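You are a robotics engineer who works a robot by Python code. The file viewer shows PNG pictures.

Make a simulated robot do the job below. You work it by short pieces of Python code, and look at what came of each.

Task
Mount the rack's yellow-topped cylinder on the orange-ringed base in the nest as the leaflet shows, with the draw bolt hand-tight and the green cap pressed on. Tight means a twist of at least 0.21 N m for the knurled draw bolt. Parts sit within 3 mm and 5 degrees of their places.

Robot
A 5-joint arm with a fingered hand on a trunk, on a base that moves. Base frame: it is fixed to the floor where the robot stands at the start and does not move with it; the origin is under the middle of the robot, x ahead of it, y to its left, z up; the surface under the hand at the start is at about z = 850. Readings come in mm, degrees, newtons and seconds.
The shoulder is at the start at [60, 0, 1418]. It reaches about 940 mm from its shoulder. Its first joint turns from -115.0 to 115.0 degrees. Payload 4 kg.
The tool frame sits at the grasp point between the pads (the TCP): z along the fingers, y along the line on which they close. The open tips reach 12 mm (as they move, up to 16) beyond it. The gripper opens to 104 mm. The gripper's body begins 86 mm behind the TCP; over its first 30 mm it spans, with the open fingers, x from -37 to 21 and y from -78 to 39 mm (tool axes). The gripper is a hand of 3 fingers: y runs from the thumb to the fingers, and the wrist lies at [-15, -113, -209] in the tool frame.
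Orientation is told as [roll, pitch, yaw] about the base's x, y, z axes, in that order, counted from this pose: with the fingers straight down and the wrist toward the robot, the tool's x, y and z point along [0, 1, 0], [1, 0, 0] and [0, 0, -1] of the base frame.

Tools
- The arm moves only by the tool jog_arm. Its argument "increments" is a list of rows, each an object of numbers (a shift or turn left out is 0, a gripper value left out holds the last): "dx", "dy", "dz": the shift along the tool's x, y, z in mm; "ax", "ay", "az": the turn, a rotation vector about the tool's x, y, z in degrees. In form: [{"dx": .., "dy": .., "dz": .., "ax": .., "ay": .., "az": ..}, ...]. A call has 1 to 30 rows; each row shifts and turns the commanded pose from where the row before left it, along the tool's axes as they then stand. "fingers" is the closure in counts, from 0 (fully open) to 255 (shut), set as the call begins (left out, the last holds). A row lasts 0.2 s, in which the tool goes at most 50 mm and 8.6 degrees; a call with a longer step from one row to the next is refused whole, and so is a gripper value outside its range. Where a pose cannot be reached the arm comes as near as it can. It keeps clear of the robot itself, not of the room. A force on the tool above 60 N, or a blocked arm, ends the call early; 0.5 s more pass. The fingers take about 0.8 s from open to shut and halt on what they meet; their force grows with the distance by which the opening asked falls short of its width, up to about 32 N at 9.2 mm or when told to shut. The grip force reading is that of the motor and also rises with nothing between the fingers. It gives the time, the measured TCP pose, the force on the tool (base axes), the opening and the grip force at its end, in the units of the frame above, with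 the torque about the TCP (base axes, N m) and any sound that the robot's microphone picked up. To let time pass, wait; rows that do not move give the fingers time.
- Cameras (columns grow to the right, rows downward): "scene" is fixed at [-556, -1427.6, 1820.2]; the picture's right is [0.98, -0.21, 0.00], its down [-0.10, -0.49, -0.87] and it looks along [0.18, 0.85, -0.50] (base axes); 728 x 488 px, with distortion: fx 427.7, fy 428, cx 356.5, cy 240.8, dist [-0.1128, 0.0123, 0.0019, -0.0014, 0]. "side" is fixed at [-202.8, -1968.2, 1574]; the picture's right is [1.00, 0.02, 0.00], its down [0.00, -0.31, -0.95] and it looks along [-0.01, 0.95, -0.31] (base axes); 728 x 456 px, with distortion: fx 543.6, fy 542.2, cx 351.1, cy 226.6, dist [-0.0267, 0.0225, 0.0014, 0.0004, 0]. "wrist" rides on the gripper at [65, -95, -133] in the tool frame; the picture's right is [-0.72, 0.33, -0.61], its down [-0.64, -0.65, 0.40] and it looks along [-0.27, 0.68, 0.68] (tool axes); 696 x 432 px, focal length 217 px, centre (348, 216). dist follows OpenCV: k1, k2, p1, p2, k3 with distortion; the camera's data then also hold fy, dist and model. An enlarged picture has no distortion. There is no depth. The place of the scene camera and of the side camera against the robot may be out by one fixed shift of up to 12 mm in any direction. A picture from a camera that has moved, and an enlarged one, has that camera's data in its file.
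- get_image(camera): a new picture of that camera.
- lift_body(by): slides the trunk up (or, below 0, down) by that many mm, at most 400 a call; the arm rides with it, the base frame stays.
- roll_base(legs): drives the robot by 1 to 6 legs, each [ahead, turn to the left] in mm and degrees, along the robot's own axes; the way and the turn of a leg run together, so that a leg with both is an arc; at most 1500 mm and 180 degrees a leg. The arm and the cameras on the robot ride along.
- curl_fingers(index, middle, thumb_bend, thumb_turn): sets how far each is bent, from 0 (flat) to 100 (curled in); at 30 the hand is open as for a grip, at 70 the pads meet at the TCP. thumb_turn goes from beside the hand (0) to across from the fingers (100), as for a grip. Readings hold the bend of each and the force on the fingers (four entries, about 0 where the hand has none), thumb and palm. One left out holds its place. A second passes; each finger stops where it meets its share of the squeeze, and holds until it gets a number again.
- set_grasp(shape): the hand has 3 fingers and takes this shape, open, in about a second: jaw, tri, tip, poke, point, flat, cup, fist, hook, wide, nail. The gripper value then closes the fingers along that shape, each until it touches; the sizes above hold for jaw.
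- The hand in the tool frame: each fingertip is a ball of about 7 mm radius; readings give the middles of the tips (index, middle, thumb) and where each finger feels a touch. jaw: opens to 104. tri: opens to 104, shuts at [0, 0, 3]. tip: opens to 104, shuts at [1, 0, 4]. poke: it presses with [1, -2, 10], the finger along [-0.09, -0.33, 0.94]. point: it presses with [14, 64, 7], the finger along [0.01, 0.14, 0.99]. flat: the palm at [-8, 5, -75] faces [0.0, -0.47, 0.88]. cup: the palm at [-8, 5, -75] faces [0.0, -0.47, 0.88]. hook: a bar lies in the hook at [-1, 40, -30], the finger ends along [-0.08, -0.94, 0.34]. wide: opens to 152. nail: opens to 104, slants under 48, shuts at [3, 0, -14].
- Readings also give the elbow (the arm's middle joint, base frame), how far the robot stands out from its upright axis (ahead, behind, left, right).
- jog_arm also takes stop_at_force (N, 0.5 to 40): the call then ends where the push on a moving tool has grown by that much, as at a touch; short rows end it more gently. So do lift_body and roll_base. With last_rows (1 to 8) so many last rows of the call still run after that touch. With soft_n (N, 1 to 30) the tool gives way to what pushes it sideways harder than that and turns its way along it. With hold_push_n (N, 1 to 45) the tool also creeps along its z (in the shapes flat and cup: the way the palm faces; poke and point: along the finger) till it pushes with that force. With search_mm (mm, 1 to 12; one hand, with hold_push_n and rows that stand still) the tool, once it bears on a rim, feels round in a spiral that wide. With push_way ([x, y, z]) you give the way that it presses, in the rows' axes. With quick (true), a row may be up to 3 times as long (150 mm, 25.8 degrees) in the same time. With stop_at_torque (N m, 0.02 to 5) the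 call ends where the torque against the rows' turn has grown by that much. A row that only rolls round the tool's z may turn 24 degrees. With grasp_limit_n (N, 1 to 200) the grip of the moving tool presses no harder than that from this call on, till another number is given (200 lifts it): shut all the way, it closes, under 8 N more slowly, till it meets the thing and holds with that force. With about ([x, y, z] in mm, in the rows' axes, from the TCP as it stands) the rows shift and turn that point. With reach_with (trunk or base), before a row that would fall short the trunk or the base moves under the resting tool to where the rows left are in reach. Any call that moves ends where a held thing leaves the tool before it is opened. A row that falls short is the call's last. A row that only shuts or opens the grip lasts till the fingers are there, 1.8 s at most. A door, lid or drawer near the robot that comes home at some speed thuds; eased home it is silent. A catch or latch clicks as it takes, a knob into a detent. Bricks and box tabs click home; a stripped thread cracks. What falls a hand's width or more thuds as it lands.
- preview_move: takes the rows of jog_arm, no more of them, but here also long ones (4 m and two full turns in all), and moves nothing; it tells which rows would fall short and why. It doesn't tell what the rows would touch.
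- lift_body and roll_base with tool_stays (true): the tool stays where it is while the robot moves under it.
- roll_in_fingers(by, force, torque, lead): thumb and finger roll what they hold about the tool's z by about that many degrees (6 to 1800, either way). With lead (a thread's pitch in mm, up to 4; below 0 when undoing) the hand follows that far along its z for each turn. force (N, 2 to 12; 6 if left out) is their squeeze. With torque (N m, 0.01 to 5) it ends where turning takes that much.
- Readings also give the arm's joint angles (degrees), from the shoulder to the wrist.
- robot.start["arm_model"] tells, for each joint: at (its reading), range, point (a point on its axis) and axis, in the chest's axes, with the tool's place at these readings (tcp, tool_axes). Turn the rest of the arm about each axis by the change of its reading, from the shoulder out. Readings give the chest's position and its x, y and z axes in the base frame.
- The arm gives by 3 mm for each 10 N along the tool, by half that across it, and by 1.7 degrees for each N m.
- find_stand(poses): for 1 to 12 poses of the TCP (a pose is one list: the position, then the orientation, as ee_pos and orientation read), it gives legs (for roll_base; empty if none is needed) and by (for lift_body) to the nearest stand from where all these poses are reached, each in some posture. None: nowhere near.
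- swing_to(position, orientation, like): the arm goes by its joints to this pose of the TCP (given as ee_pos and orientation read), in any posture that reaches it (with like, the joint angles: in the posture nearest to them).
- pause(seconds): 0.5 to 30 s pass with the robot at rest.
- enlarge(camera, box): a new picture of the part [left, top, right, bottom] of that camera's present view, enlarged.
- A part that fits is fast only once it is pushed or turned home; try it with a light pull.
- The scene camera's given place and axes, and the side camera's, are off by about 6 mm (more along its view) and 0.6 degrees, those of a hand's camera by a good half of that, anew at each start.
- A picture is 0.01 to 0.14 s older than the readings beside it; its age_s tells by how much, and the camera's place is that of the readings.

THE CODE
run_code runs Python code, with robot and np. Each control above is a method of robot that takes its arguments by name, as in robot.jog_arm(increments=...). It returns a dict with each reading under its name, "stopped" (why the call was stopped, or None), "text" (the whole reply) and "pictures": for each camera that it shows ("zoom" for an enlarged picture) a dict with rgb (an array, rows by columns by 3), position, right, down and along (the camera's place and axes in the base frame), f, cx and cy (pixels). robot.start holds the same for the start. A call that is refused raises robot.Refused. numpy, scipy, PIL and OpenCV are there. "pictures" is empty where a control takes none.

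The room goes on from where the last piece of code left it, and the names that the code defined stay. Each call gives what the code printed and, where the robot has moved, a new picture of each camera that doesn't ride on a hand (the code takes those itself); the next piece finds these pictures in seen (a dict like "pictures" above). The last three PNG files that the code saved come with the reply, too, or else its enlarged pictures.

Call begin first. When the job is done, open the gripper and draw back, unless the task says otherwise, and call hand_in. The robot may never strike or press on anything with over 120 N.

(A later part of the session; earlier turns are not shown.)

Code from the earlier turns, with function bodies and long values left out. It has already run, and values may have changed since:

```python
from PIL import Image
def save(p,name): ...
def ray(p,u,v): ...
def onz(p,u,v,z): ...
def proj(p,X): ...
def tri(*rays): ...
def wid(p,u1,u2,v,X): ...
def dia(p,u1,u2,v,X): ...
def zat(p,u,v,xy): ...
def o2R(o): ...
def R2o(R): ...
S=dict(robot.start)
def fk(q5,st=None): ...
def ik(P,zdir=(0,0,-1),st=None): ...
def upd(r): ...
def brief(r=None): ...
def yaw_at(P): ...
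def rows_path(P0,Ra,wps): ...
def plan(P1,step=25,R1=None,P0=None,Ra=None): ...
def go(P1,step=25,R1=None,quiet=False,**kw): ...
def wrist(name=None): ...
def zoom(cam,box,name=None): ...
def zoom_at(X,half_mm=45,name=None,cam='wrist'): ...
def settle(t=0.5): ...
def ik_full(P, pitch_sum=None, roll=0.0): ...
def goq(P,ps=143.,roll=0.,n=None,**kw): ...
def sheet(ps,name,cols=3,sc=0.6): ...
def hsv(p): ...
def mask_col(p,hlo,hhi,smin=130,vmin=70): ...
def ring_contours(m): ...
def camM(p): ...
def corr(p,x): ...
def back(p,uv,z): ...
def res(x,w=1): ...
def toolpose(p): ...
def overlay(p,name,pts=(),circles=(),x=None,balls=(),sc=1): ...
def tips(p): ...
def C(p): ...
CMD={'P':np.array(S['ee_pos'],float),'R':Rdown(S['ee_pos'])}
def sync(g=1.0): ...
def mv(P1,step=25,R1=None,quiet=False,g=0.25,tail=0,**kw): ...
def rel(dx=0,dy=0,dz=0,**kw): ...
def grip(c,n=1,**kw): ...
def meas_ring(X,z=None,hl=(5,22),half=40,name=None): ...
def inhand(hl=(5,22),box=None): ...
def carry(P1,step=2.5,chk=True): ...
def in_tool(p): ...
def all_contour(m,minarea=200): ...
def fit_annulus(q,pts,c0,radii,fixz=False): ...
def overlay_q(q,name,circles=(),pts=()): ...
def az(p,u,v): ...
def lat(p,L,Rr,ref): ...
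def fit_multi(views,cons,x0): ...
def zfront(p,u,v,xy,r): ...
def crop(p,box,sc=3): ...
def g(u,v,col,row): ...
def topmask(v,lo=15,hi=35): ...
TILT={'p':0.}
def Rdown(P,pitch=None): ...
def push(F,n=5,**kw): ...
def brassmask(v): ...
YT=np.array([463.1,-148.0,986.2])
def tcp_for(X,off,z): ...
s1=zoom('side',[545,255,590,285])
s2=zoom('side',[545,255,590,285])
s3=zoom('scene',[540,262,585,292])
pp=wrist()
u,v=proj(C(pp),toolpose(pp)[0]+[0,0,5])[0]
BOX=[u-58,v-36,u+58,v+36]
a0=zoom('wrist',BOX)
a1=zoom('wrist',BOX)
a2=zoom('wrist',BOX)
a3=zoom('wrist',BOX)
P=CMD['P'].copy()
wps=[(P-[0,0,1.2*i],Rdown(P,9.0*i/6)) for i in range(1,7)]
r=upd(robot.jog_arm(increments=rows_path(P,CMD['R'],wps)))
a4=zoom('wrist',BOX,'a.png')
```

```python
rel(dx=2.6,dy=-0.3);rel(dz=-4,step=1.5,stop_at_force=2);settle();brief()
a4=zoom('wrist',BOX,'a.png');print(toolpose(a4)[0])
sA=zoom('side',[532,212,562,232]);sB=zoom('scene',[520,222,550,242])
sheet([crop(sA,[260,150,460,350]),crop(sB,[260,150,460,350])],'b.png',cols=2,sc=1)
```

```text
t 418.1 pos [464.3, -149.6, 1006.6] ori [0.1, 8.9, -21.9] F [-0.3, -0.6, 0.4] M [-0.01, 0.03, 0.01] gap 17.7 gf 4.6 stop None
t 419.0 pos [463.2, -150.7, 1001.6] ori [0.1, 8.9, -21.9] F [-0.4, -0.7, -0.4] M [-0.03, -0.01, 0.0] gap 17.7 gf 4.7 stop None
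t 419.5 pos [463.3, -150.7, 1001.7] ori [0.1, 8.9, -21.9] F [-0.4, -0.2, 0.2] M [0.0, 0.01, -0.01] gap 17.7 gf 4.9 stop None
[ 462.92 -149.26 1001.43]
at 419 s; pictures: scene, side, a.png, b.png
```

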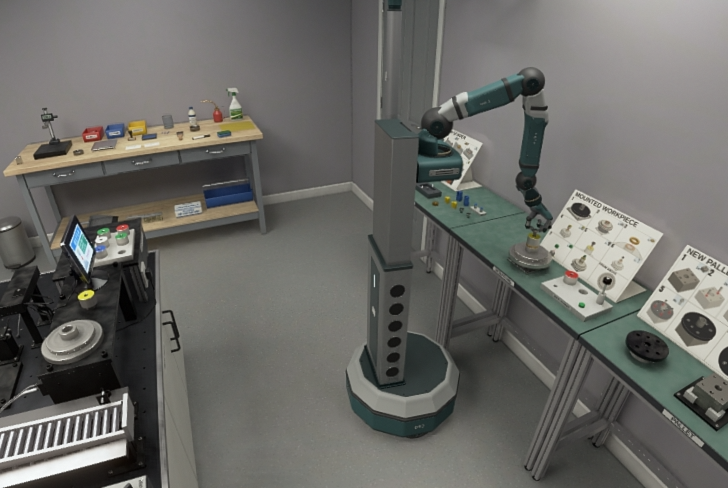

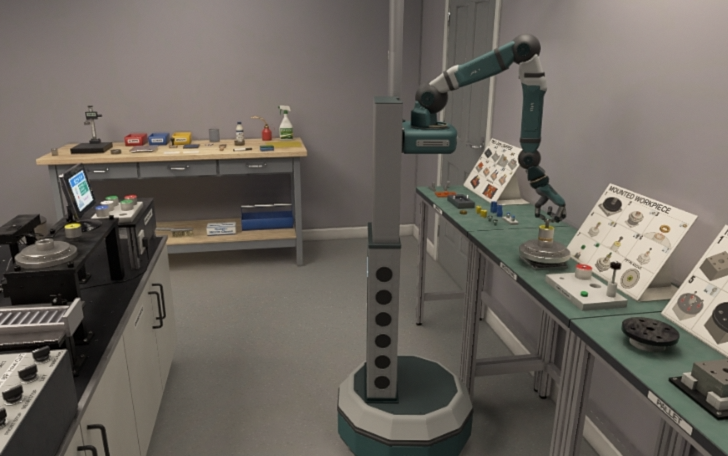

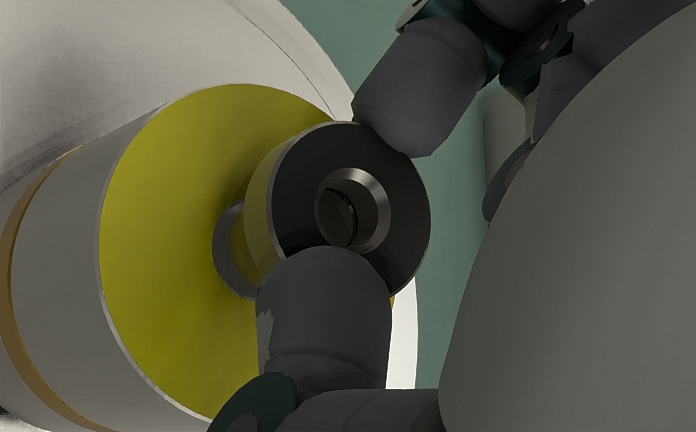

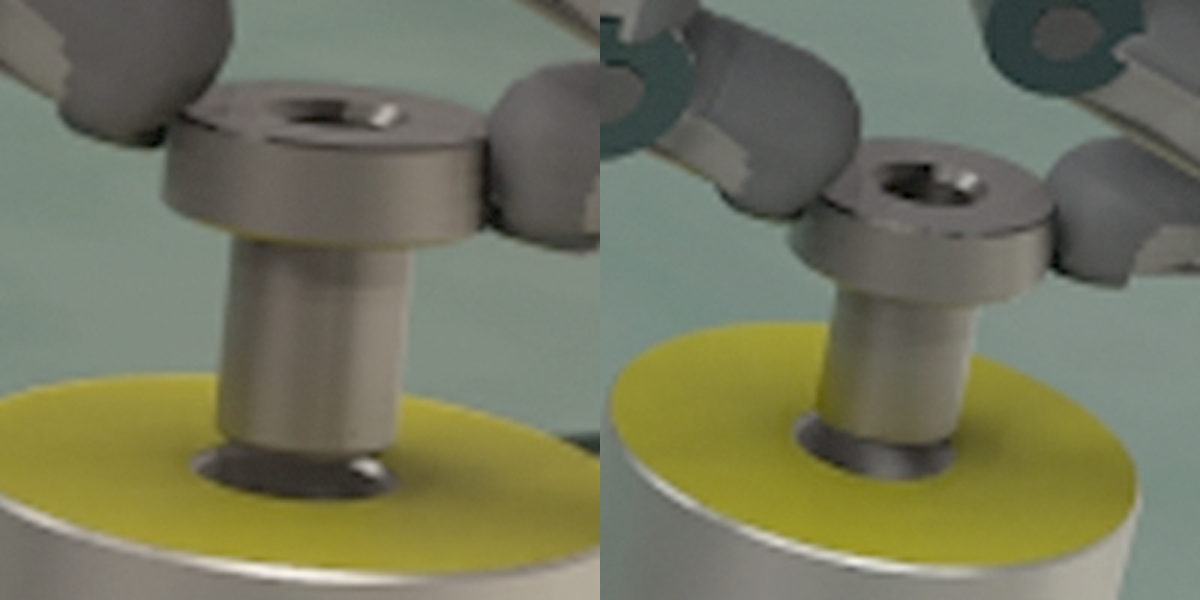

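```python
r=rel(dx=-0.3,dy=0.7,dz=-1,step=1)
r=rel(dz=-9,step=1,stop_at_force=2);settle();brief();print(S['fingertips'],S['finger forces'],S.get('touch'))
a4=zoom('wrist',BOX,'a.png');print(toolpose(a4)[0])
sA=zoom('side',[532,212,562,232]);sB=zoom('scene',[520,222,550,242])
sheet([crop(sA,[260,170,460,370]),crop(sB,[260,170,460,370])],'b.png',cols=2,sc=1)
```

```text
t 420.2 pos [463.6, -148.1, 1001.3] ori [0.1, 8.9, -21.9] F [-0.2, 0.0, 0.0] M [-0.02, 0.01, -0.01] gap 17.7 gf 5.0 stop None
t 422.4 pos [463.4, -148.0, 991.1] ori [0.1, 8.9, -21.9] F [0.0, -0.3, 0.2] M [0.01, -0.01, 0.02] gap 18.0 gf 5.6 stop None
t 422.9 pos [463.5, -148.0, 991.1] ori [0.1, 8.9, -21.9] F [0.9, 0.1, 0.4] M [0.0, -0.01, 0.0] gap 18.0 gf 4.6 stop None
[[2.4, 16.7, -13.3], [-8.8, -2.4, -56.7], [1.9, -18.2, -15.0]] [4.5, 0.1, 0.0, 0.1, 4.4, 0.0] [[0.6, 11.1, -7.5], None, [1.8, -13.0, -7.7]]
[ 464.08 -150.09  990.88]
at 423 s; pictures: scene, side, a.png, b.png
```

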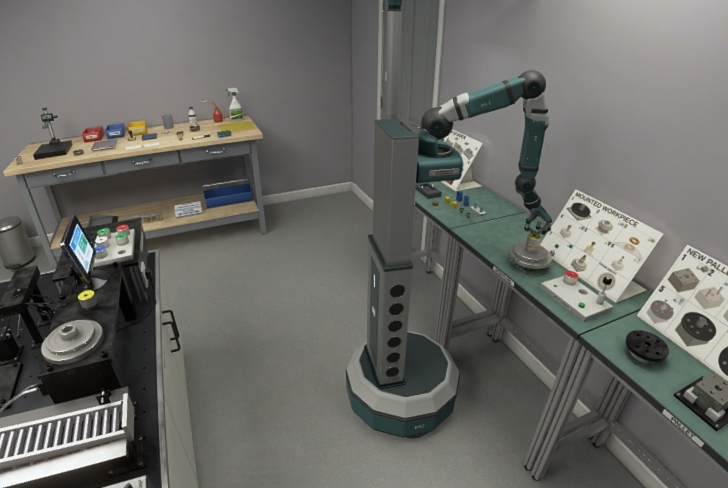

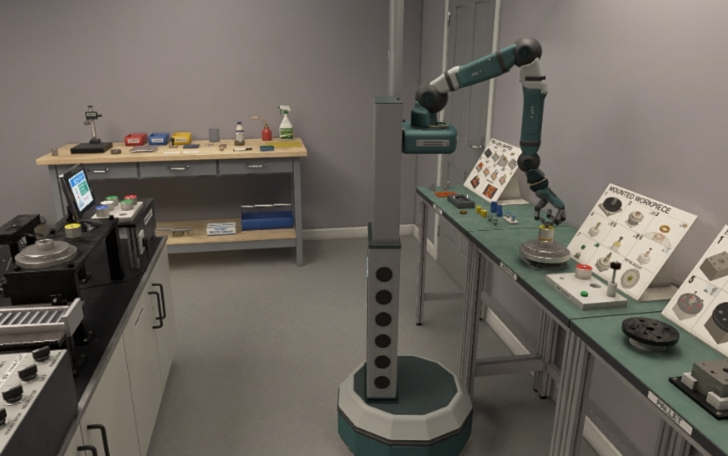

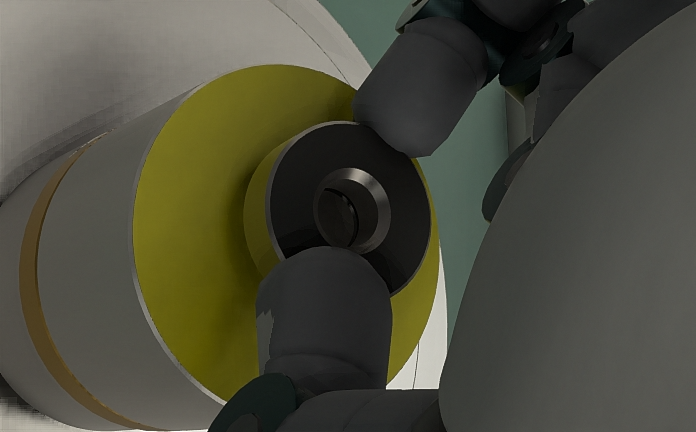

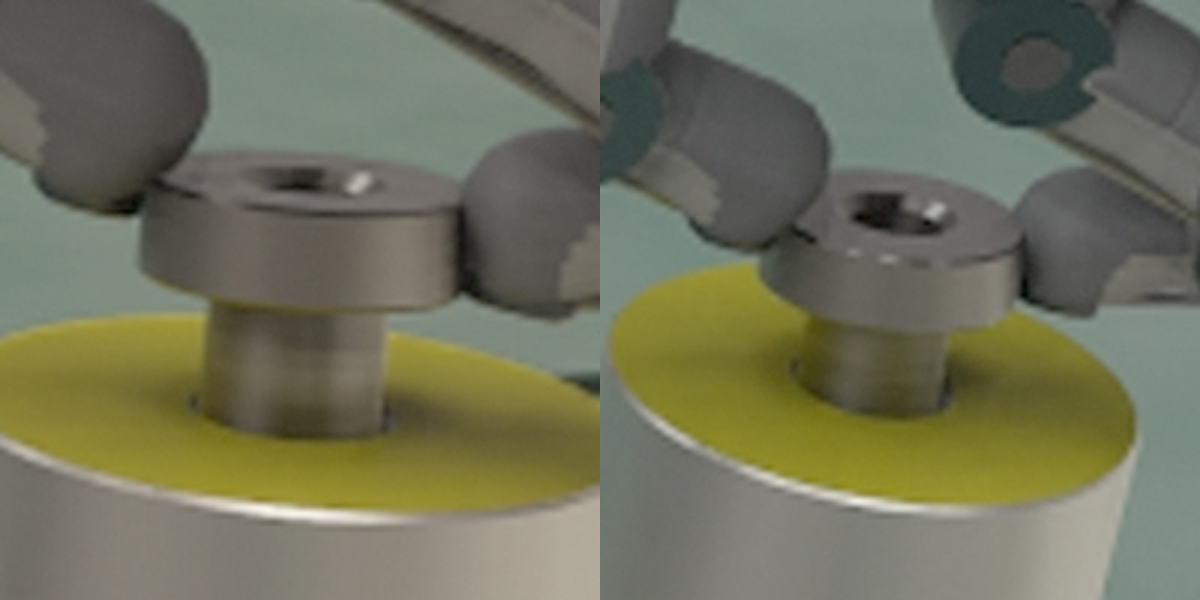

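```python
r=rel(dz=-13,step=1,stop_at_force=2.5);print(S['fingertips'],S['finger forces'],S.get('touch'))
s1=zoom('side',[532,212,562,232])
grip(172,n=4)
s2=zoom('side',[532,212,562,232])
rel(dz=35,step=8,quiet=True);TILT['p']=0
YV=[]
for P in([470,-205,1050],[445,-200,1040],[480,-215,1070]):
    mv(P,quiet=True);settle();YV.append(zoom_at(YT+[0,0,5],26))
sheet([s1,s2,zoom('side',[532,215,562,235]),zoom('scene',[520,222,550,242])],'b.png',cols=2,sc=0.8)
BT=YT+[0,0,7.5]
sheet([overlay_q(C(v),None,[(BT,11.5),(BT,5.5),(YT,24.3)],[BT]) for v in YV],'a.png',cols=2,sc=1)
```

```text
t 425.6 pos [464.0, -149.9, 981.3] ori [0.1, 8.9, -21.9] F [-0.1, -1.0, 1.0] M [0.01, 0.0, -0.02] gap 18.4 gf 4.9 stop stopped in row 11: the force on the tool changed by as much as was asked; the commanded pose now lies on the row's line, as far along as the tool got
[[2.4, 16.7, -13.3], [-8.8, -2.4, -56.7], [1.9, -18.2, -15.0]] [5.0, 0.0, 0.0, 0.0, 4.8, 0.1] [[0.5, 11.2, -8.7], None, [2.1, -12.7, -8.6]]
t 427.6 pos [464.2, -149.7, 981.8] ori [0.1, 8.8, -21.9] F [0.6, -0.3, 2.0] M [0.01, -0.03, -0.03] gap 35.2 gf 0.0 stop None
  tips [[1.1, 24.9, -14.0], [-9.1, -4.3, -48.1], [2.3, -25.3, -15.0]] ff [1.9, 0.0, 0.0, 0.0, 0.0, 0.0] touch [[5.3, 24.3, -6.6], None, None]
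at 433 s; pictures: scene, side, b.png, a.png
```

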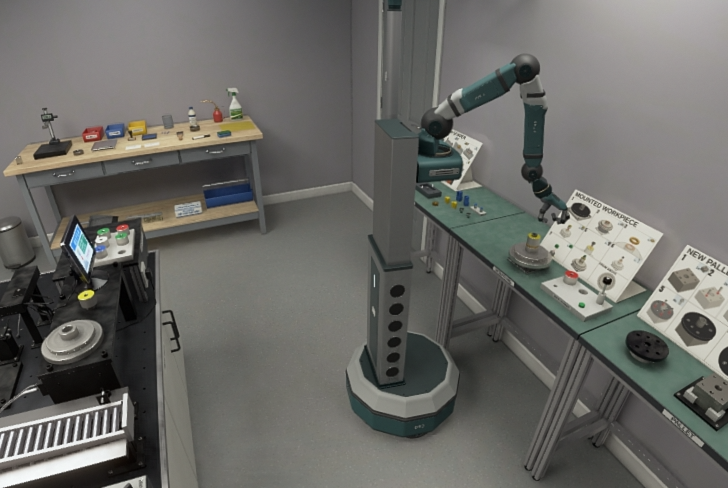

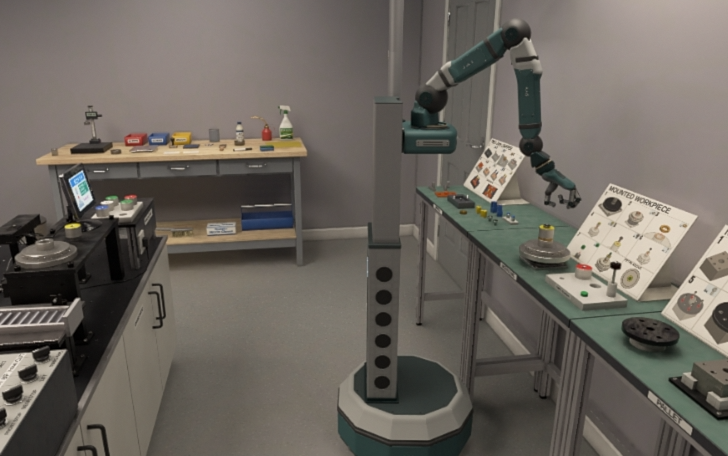

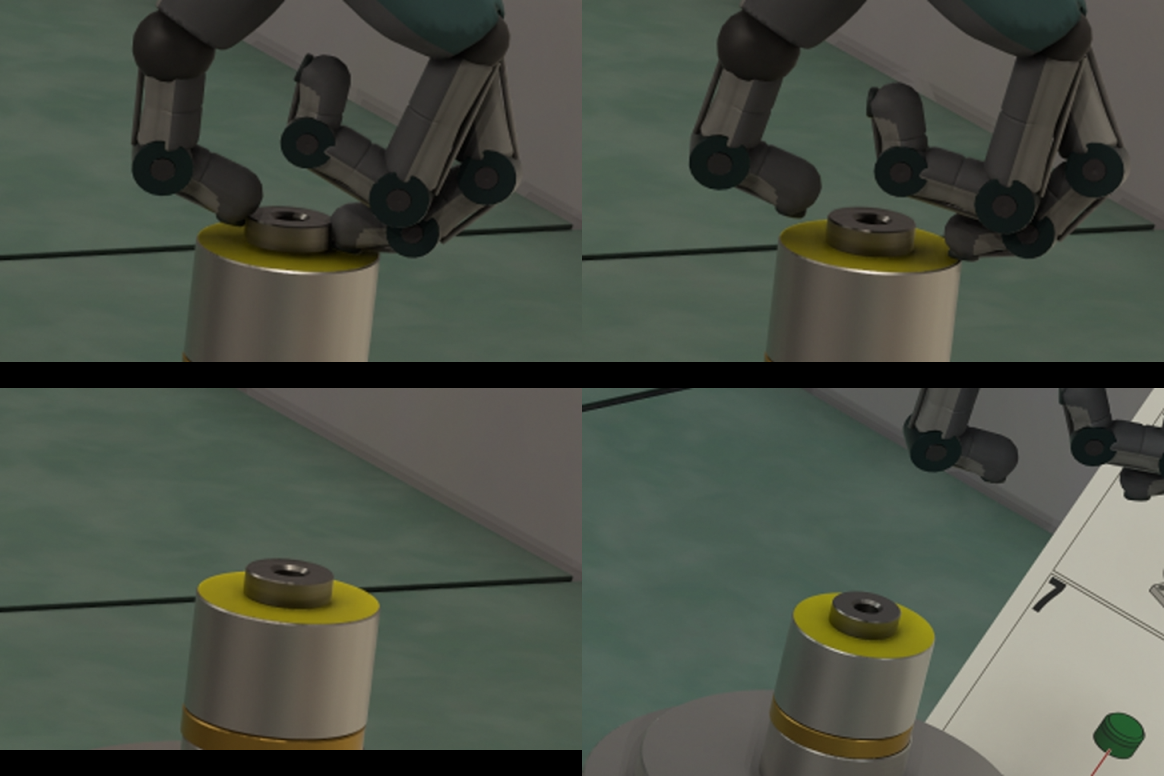

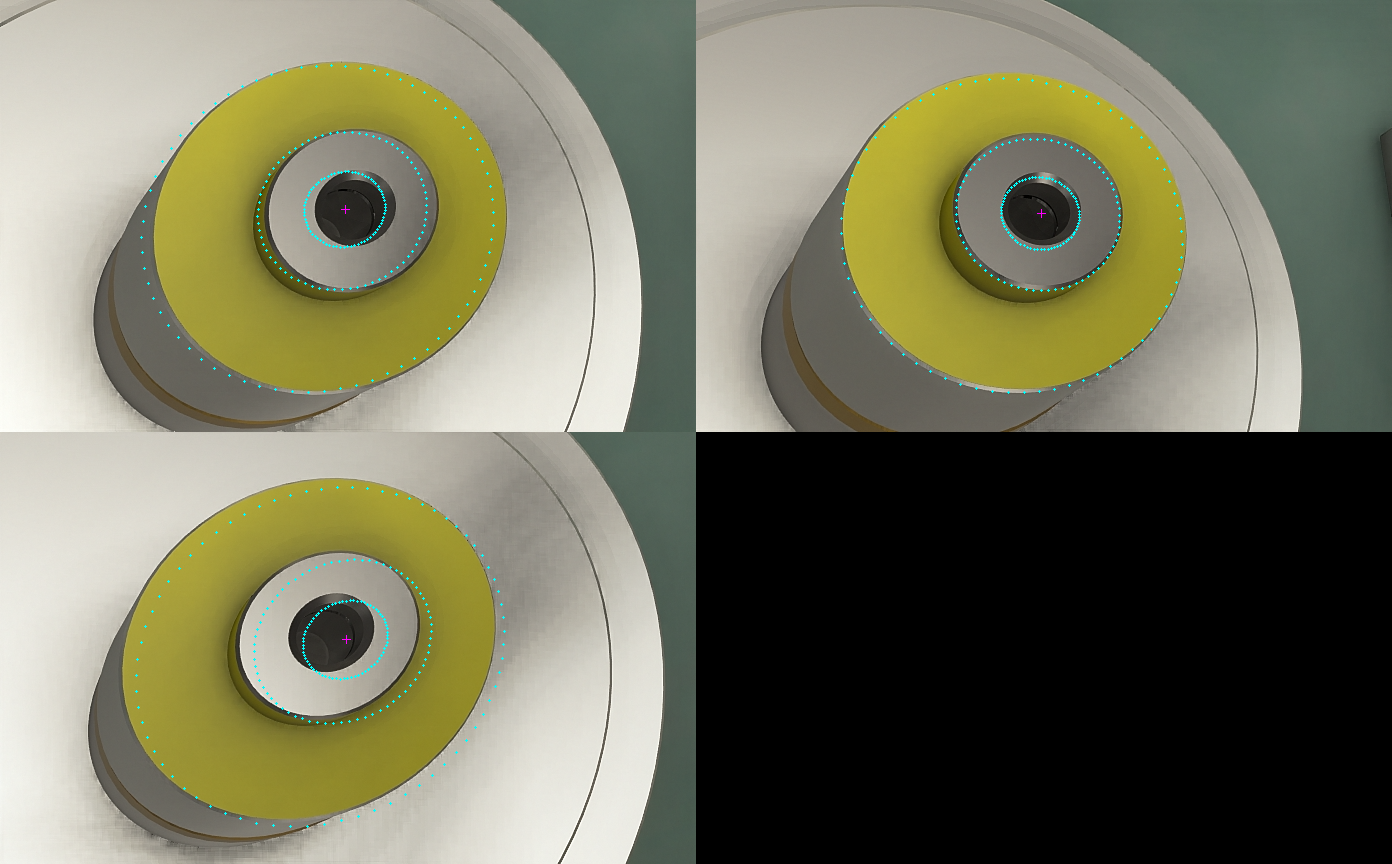

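```python
mv([480,-330,1070],quiet=True)
upd(robot.set_grasp(shape='tri'))
grip(135,n=3,grasp_limit_n=200)
KT=np.array([562.6,-468.9,985.3]);KV=[]
for P in([500,-490,1045],[535,-520,1050],[520,-500,1020]):
    mv(P,quiet=True);settle();KV.append(zoom_at(KT-[0,0,12],25))
sheet([overlay_q(C(v),None,[(KT,4.8),(KT-[0,0,6.3],14.5),(KT-[0,0,21],15),(KT-[0,0,69],13)],[KT]) for v in KV],'a.png',cols=2,sc=1)
zoom('side',[595,255,635,300],'b.png');
```

```text
t 438.3 pos [478.6, -333.2, 1069.7] ori [0.0, 0.2, -39.7] F [0.4, 0.1, -0.9] M [0.03, 0.0, -0.02] gap 48.4 gf 0.1 stop None
  tips [[9.5, 31.8, 4.3], [-9.1, 30.8, 3.8], [0.0, -31.8, 3.3]] ff [0.2, 0.0, 0.0, 0.0, 0.1, 0.0] touch None
at 443 s; pictures: scene, side, a.png, b.png
```

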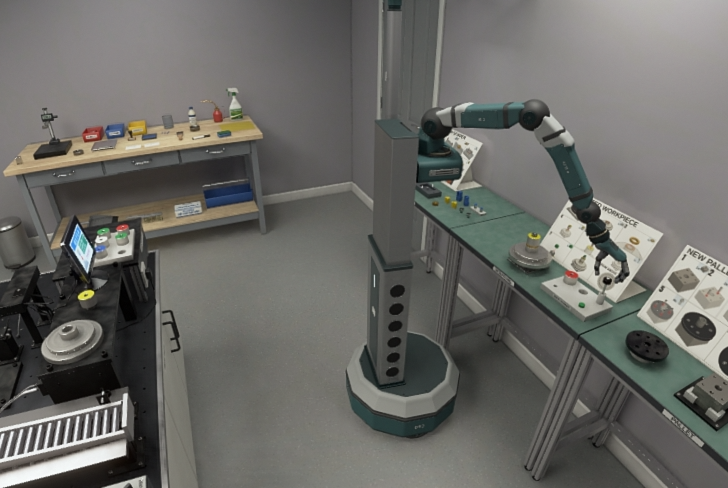

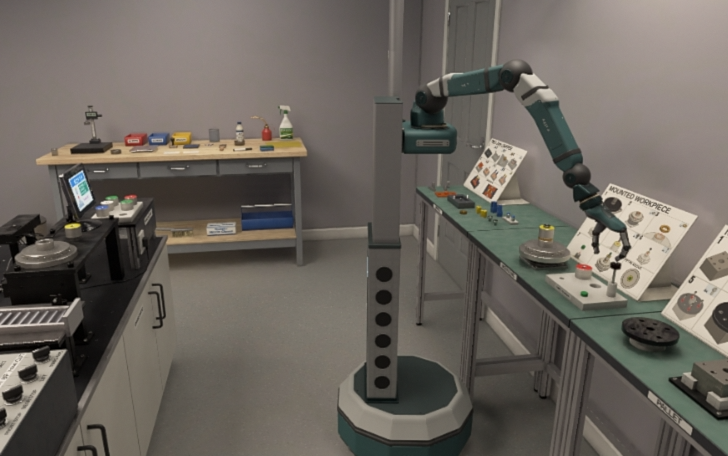

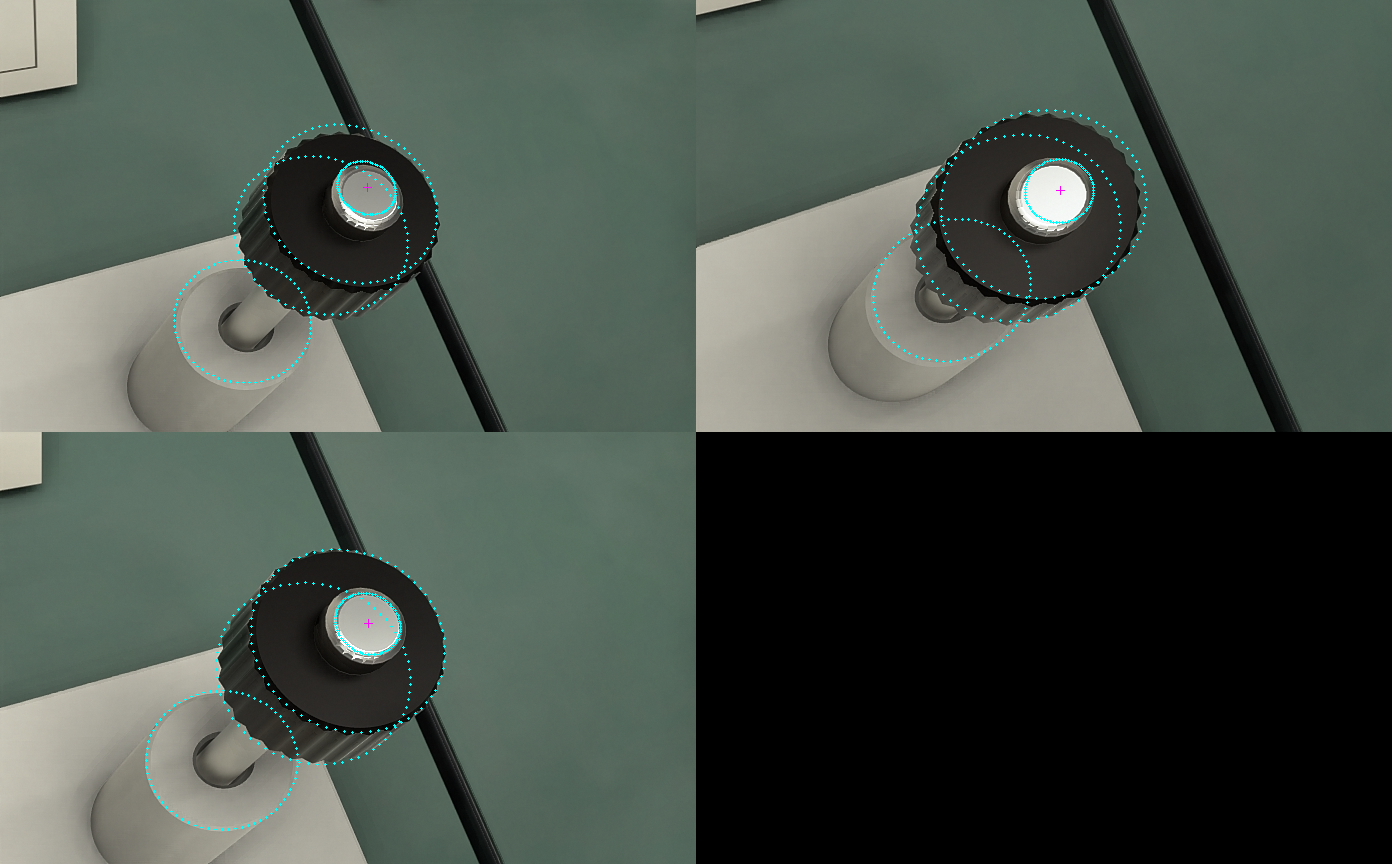

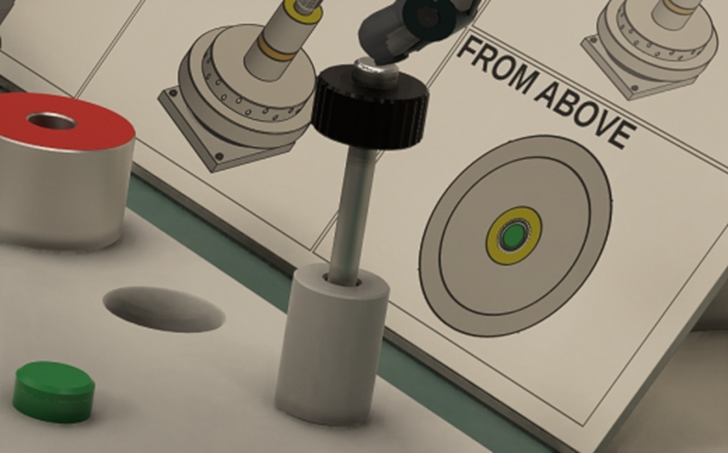

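```python
KT=np.array([562.2,-468.9,985.3])
mv([KT[0],KT[1],1020],quiet=True);mv([KT[0],KT[1],1000],quiet=True,step=8);mv([KT[0],KT[1],974.5],step=5,stop_at_force=3)
grip(160,n=3);grip(255,n=6,grasp_limit_n=12);settle();brief()
pp=wrist();u,v=proj(C(pp),toolpose(pp)[0])[0];BOX=[u-58,v-36,u+58,v+36]
a0=zoom('wrist',BOX,'a.png');print(toolpose(a0)[0])
zoom('side',[595,250,635,295],'b.png');
```

```text
t 446.9 pos [562.7, -469.1, 975.0] ori [0.0, -0.3, -44.1] F [0.0, 0.0, -0.5] M [-0.03, 0.01, 0.01] gap 48.5 gf 0.0 stop None
t 448.2 pos [562.8, -469.3, 974.8] ori [0.0, -0.3, -44.1] F [-0.2, -0.5, -0.2] M [0.02, 0.0, -0.02] gap 37.3 gf 0.0 stop None
  tips [[8.9, 25.5, 3.6], [-9.1, 27.4, 3.6], [0.6, -29.2, 3.3]] ff [0.0, 0.0, 0.1, 0.0, 0.0, 0.0] touch None
t 450.3 pos [562.8, -469.3, 974.5] ori [0.0, -0.3, -44.1] F [-0.5, 0.4, -0.7] M [0.04, 0.02, -0.02] gap 22.3 gf 12.3 stop None
  tips [[9.7, 18.2, 4.2], [-9.0, 19.0, 3.0], [0.2, -19.0, 3.6]] ff [5.9, 4.4, 0.0, 0.0, 11.0, 0.0] touch [[6.5, 13.6, 3.4], [-7.6, 13.5, 2.6], [-0.9, -13.8, 2.5]]
t 450.8 pos [562.9, -469.3, 974.5] ori [0.0, -0.3, -44.1] F [0.7, -0.4, 0.0] M [0.0, 0.03, 0.02] gap 22.0 gf 11.6 stop None
[ 563.01 -469.35  973.4 ]
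at 451 s; pictures: scene, side, a.png, b.png
```

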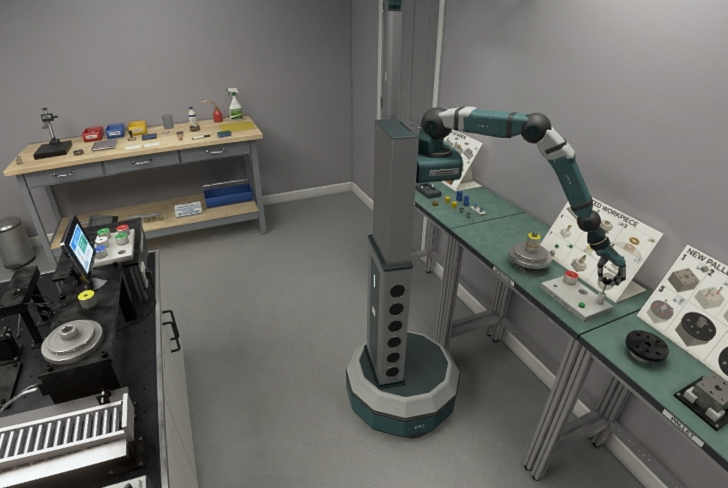

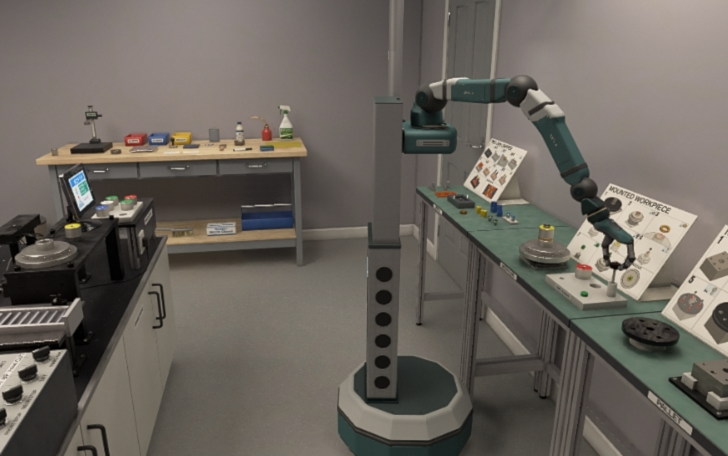

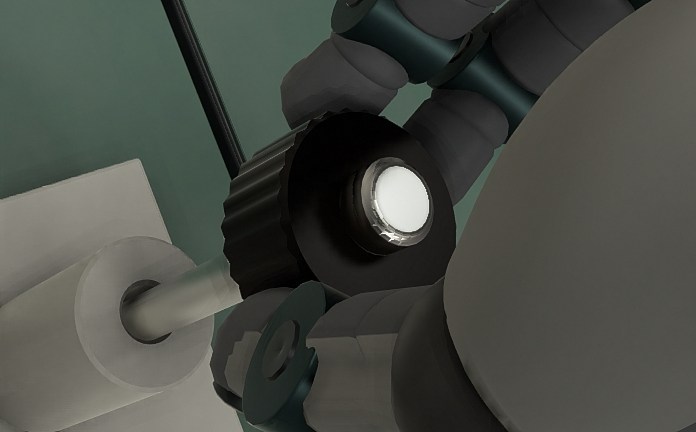

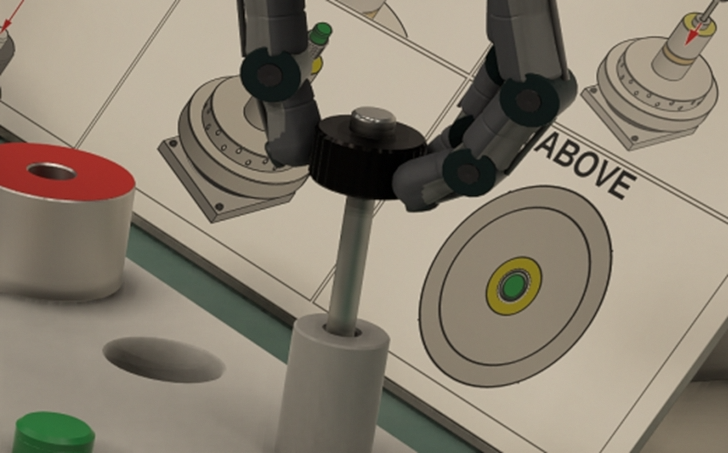

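```python
r=rel(dz=35,step=2.5,stop_at_force=4)
if not r['stopped']: r=rel(dz=40,step=4,stop_at_force=4)
settle();brief();print(S['fingertips'],S['finger forces'],S.get('touch'))
a1=zoom('wrist',[BOX[0]-50,BOX[1]-20,BOX[2],BOX[3]+20],'a.png');print(toolpose(a1)[0])
sA=zoom('side',[580,228,660,295],'b.png');sB=zoom('scene',[575,250,655,310],'c.png')
```

```text
t 454.1 pos [563.4, -468.3, 1008.9] ori [-0.1, 0.2, -43.9] F [0.7, 0.4, -2.0] M [0.02, 0.01, 0.01] gap 21.9 gf 12.0 stop None
t 456.6 pos [561.4, -467.2, 1048.8] ori [0.0, 0.2, -43.9] F [0.1, -0.2, -1.3] M [-0.03, -0.01, 0.01] gap 22.0 gf 11.9 stop None
t 457.1 pos [561.4, -467.2, 1049.2] ori [0.0, 0.2, -43.9] F [0.0, 0.2, -1.4] M [0.02, 0.0, -0.02] gap 21.9 gf 11.7 stop None
[[9.7, 18.2, 4.2], [-9.0, 18.8, 4.0], [0.2, -19.0, 3.6]] [7.3, 5.3, 0.0, 0.0, 11.2, 0.1] [[6.3, 14.2, 4.1], [-5.9, 14.8, 2.9], [-1.4, -14.2, 2.0]]
[ 564.45 -468.55 1048.61]
at 457 s; pictures: scene, side, a.png, b.png, c.png
```

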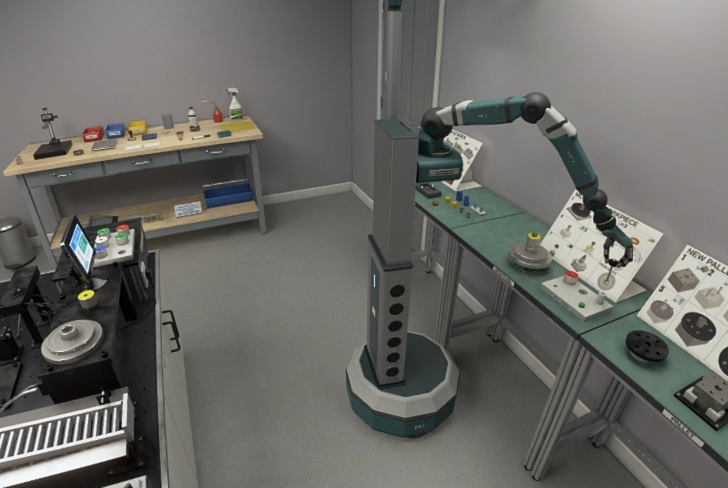

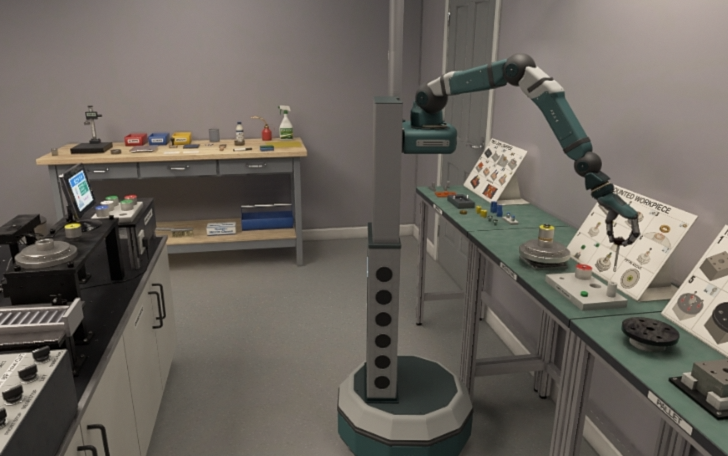

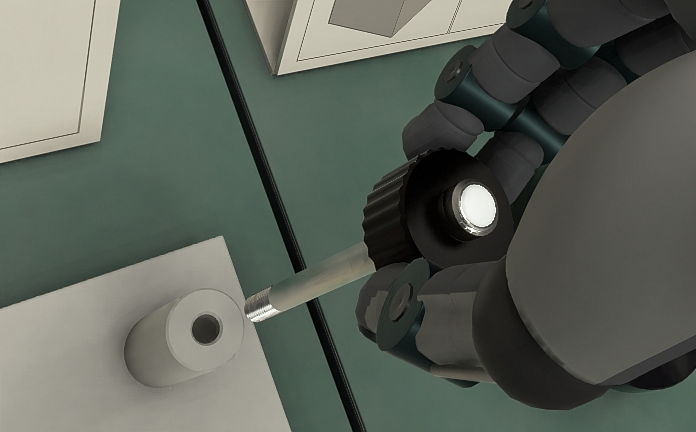

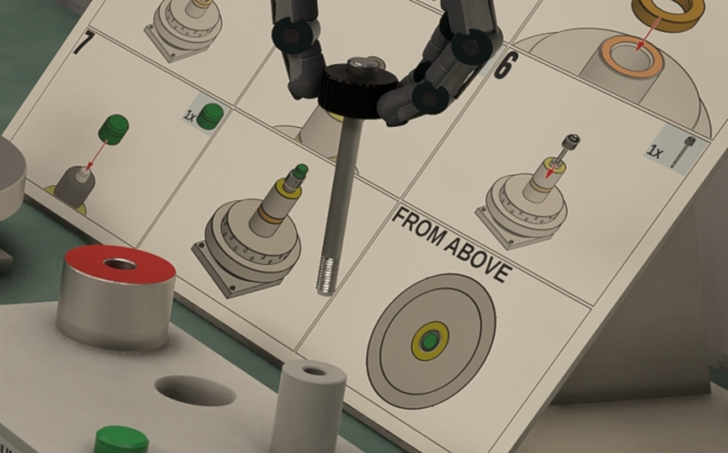

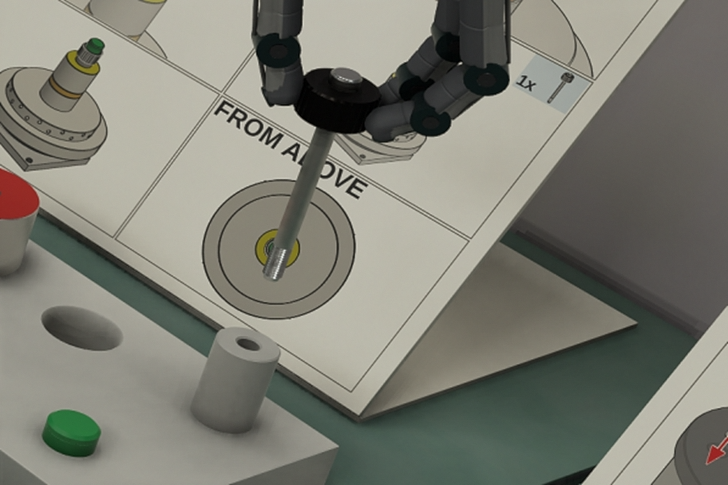

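```python
print(zfront(sA,325,293,KT,0),zfront(sA,313,371,KT,0))
mv([545,-440,1112],step=10,g=0)
mv([YT[0],YT[1],1112],step=14,g=0)
mv([YT[0],YT[1],1099],step=4,g=0,stop_at_force=3);settle();brief()
def look_tip(zc=BT):
    a=zoom_at(zc,18);sA=zoom('side',[532,212,562,232]);sB=zoom('scene',[520,222,550,242])
    return a,sA,sB
a,sA,sB=look_tip();save(a,'a.png');print(toolpose(a)[0])
sheet([crop(sA,[260,150,460,350]),crop(sB,[260,150,460,350])],'b.png',cols=2,sc=1)
zoom('side',[515,185,585,245],'c.png');
```

```text
953.6511927161806 916.3026013487435
t 459.2 pos [545.3, -439.0, 1111.3] ori [0.1, 0.1, -43.4] F [0.8, -0.3, -1.6] M [0.0, -0.05, -0.04] gap 21.9 gf 12.2 stop None
t 463.9 pos [462.0, -147.3, 1111.3] ori [-0.1, -0.2, -21.6] F [0.4, 0.2, -1.9] M [-0.03, -0.02, 0.01] gap 21.9 gf 11.7 stop None
t 465.2 pos [463.1, -147.8, 1099.3] ori [0.0, -0.1, -21.6] F [0.4, -0.9, -1.1] M [-0.01, 0.04, 0.01] gap 21.9 gf 11.4 stop None
t 465.7 pos [463.1, -147.8, 1099.3] ori [0.0, -0.1, -21.6] F [0.5, -0.1, -1.8] M [0.0, 0.0, -0.01] gap 21.9 gf 12.0 stop None
[ 461.65 -148.45 1099.11]
at 466 s; pictures: scene, side, a.png, b.png, c.png
```

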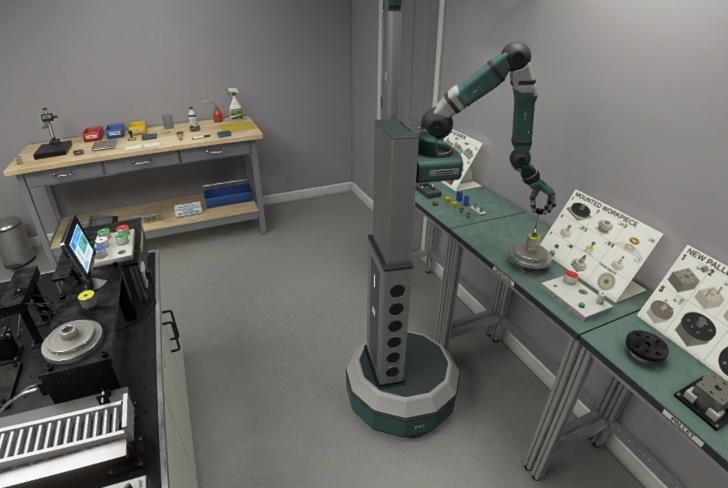

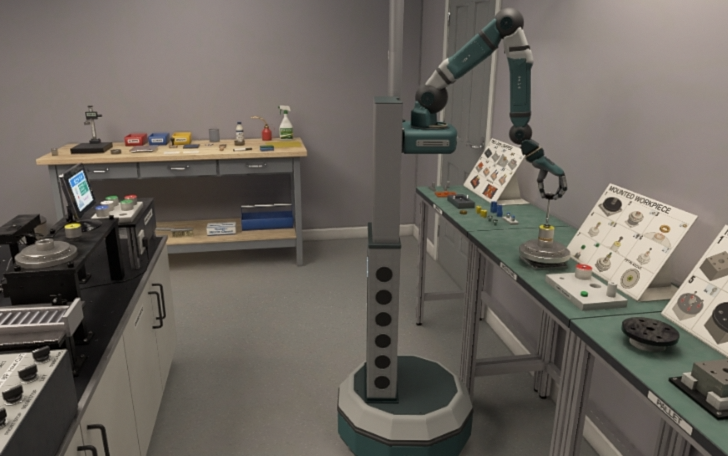

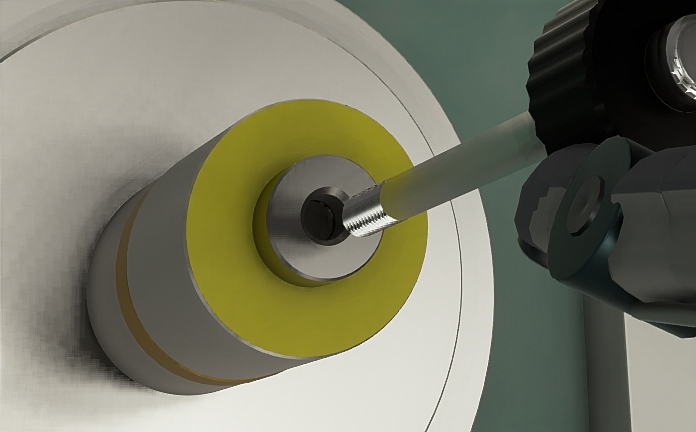

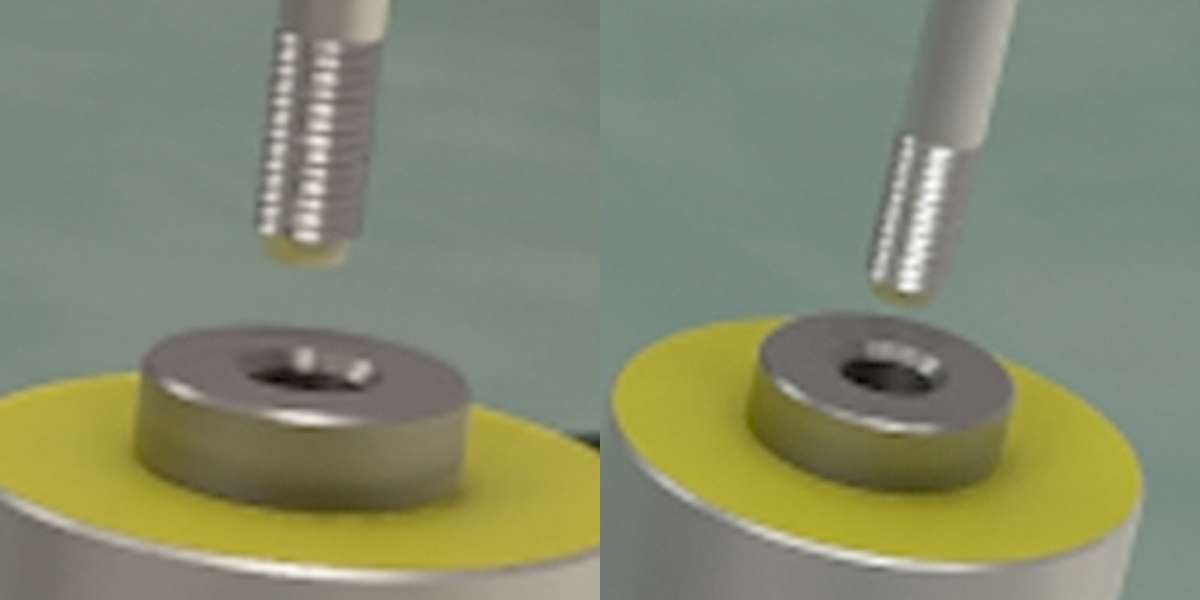

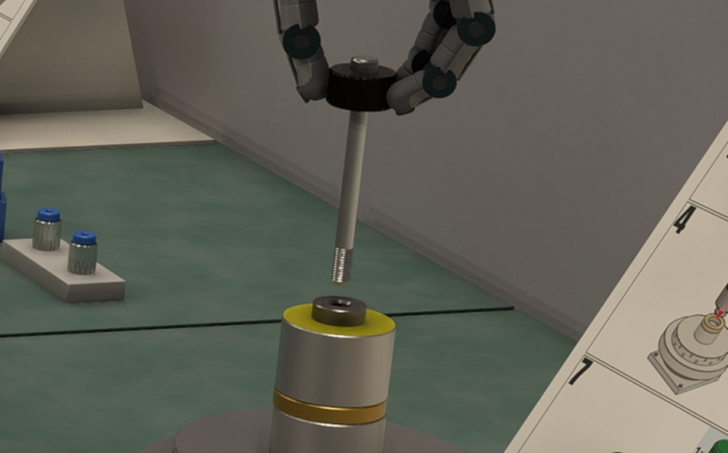

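```python
q=C(a)
hc=onz(q,325.5,215.5,993.7);print(hc)
for dz in(8.7,):
    print(onz(q,359,215,993.7+dz)-hc)
T=onz(q,359,215,993.7+8.7)
o=overlay_q(q,None,[(hc,5.5),(T,3.2),(T+[0,0,1.2],4),(T+[0,0,16],4)],[])
Image.fromarray(crop(o,[270,150,450,280],4)['rgb']).save('a.png')
# side and scene: sideways offsets of the tip from the hole
def latoff(p,uv1,uv2):
    dist=np.linalg.norm(YT[:2]-p['position'][:2]);a1=az(p,*uv1);a2=az(p,*uv2)
    return -(a1-a2)*dist,np.array([np.sin(a2),-np.cos(a2)])
l1=latoff(sA,(260+307/3,150+250/3),(260+309/3,150+370/3));l2=latoff(sB,(260+303/3,150+290/3),(260+291/3,150+368/3))
print(l1,l2,np.linalg.solve(np.array([l1[1],l2[1]]),[l1[0],l2[0]]))
```

```text
[ 461.9  -145.95  993.7 ]
[-0.94 -3.12  8.7 ]
(np.float64(-1.1452466867239643), array([ 0.94, -0.34])) (np.float64(-0.6177877163907369), array([ 0.79, -0.62])) [-1.59 -1.03]
at 466 s; pictures: a.png
```

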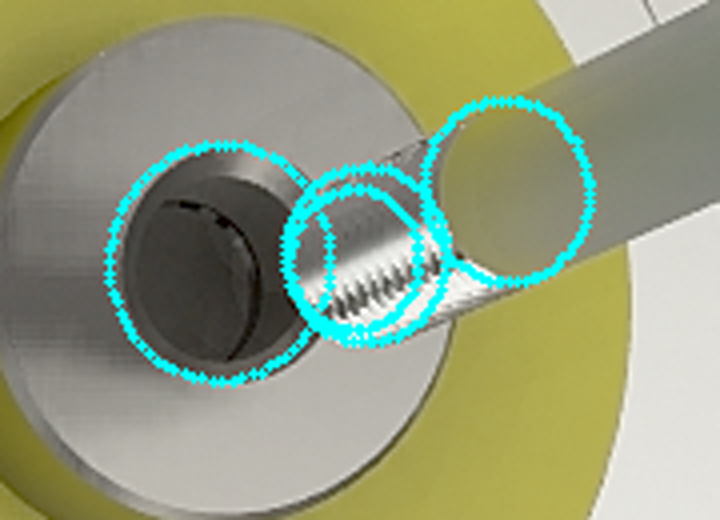

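```python
rel(dx=1.7,dy=2.6,dz=-2,step=2);rel(dz=-4,step=1.5,stop_at_force=2);settle();brief()
a,sA,sB=look_tip();print(toolpose(a)[0])
Image.fromarray(crop(a,[250,140,450,290],4)['rgb']).save('a.png')
sheet([crop(sA,[260,150,460,350]),crop(sB,[260,150,460,350])],'b.png',cols=2,sc=1)
```

```text
t 466.3 pos [464.3, -145.1, 1097.8] ori [0.0, 0.0, -21.1] F [-0.3, 0.9, -1.5] M [0.01, 0.04, 0.0] gap 22.7 gf 11.9 stop None
t 467.4 pos [464.6, -143.2, 1094.0] ori [0.0, 0.0, -21.1] F [0.3, -0.5, -2.1] M [-0.01, 0.03, 0.01] gap 22.8 gf 11.7 stop None
t 467.9 pos [464.6, -143.2, 1094.0] ori [0.0, 0.0, -21.1] F [0.7, -0.5, -0.3] M [0.0, -0.02, 0.01] gap 22.8 gf 12.2 stop None
[ 465.03 -144.86 1094.65]
at 468 s; pictures: scene, side, a.png, b.png
```

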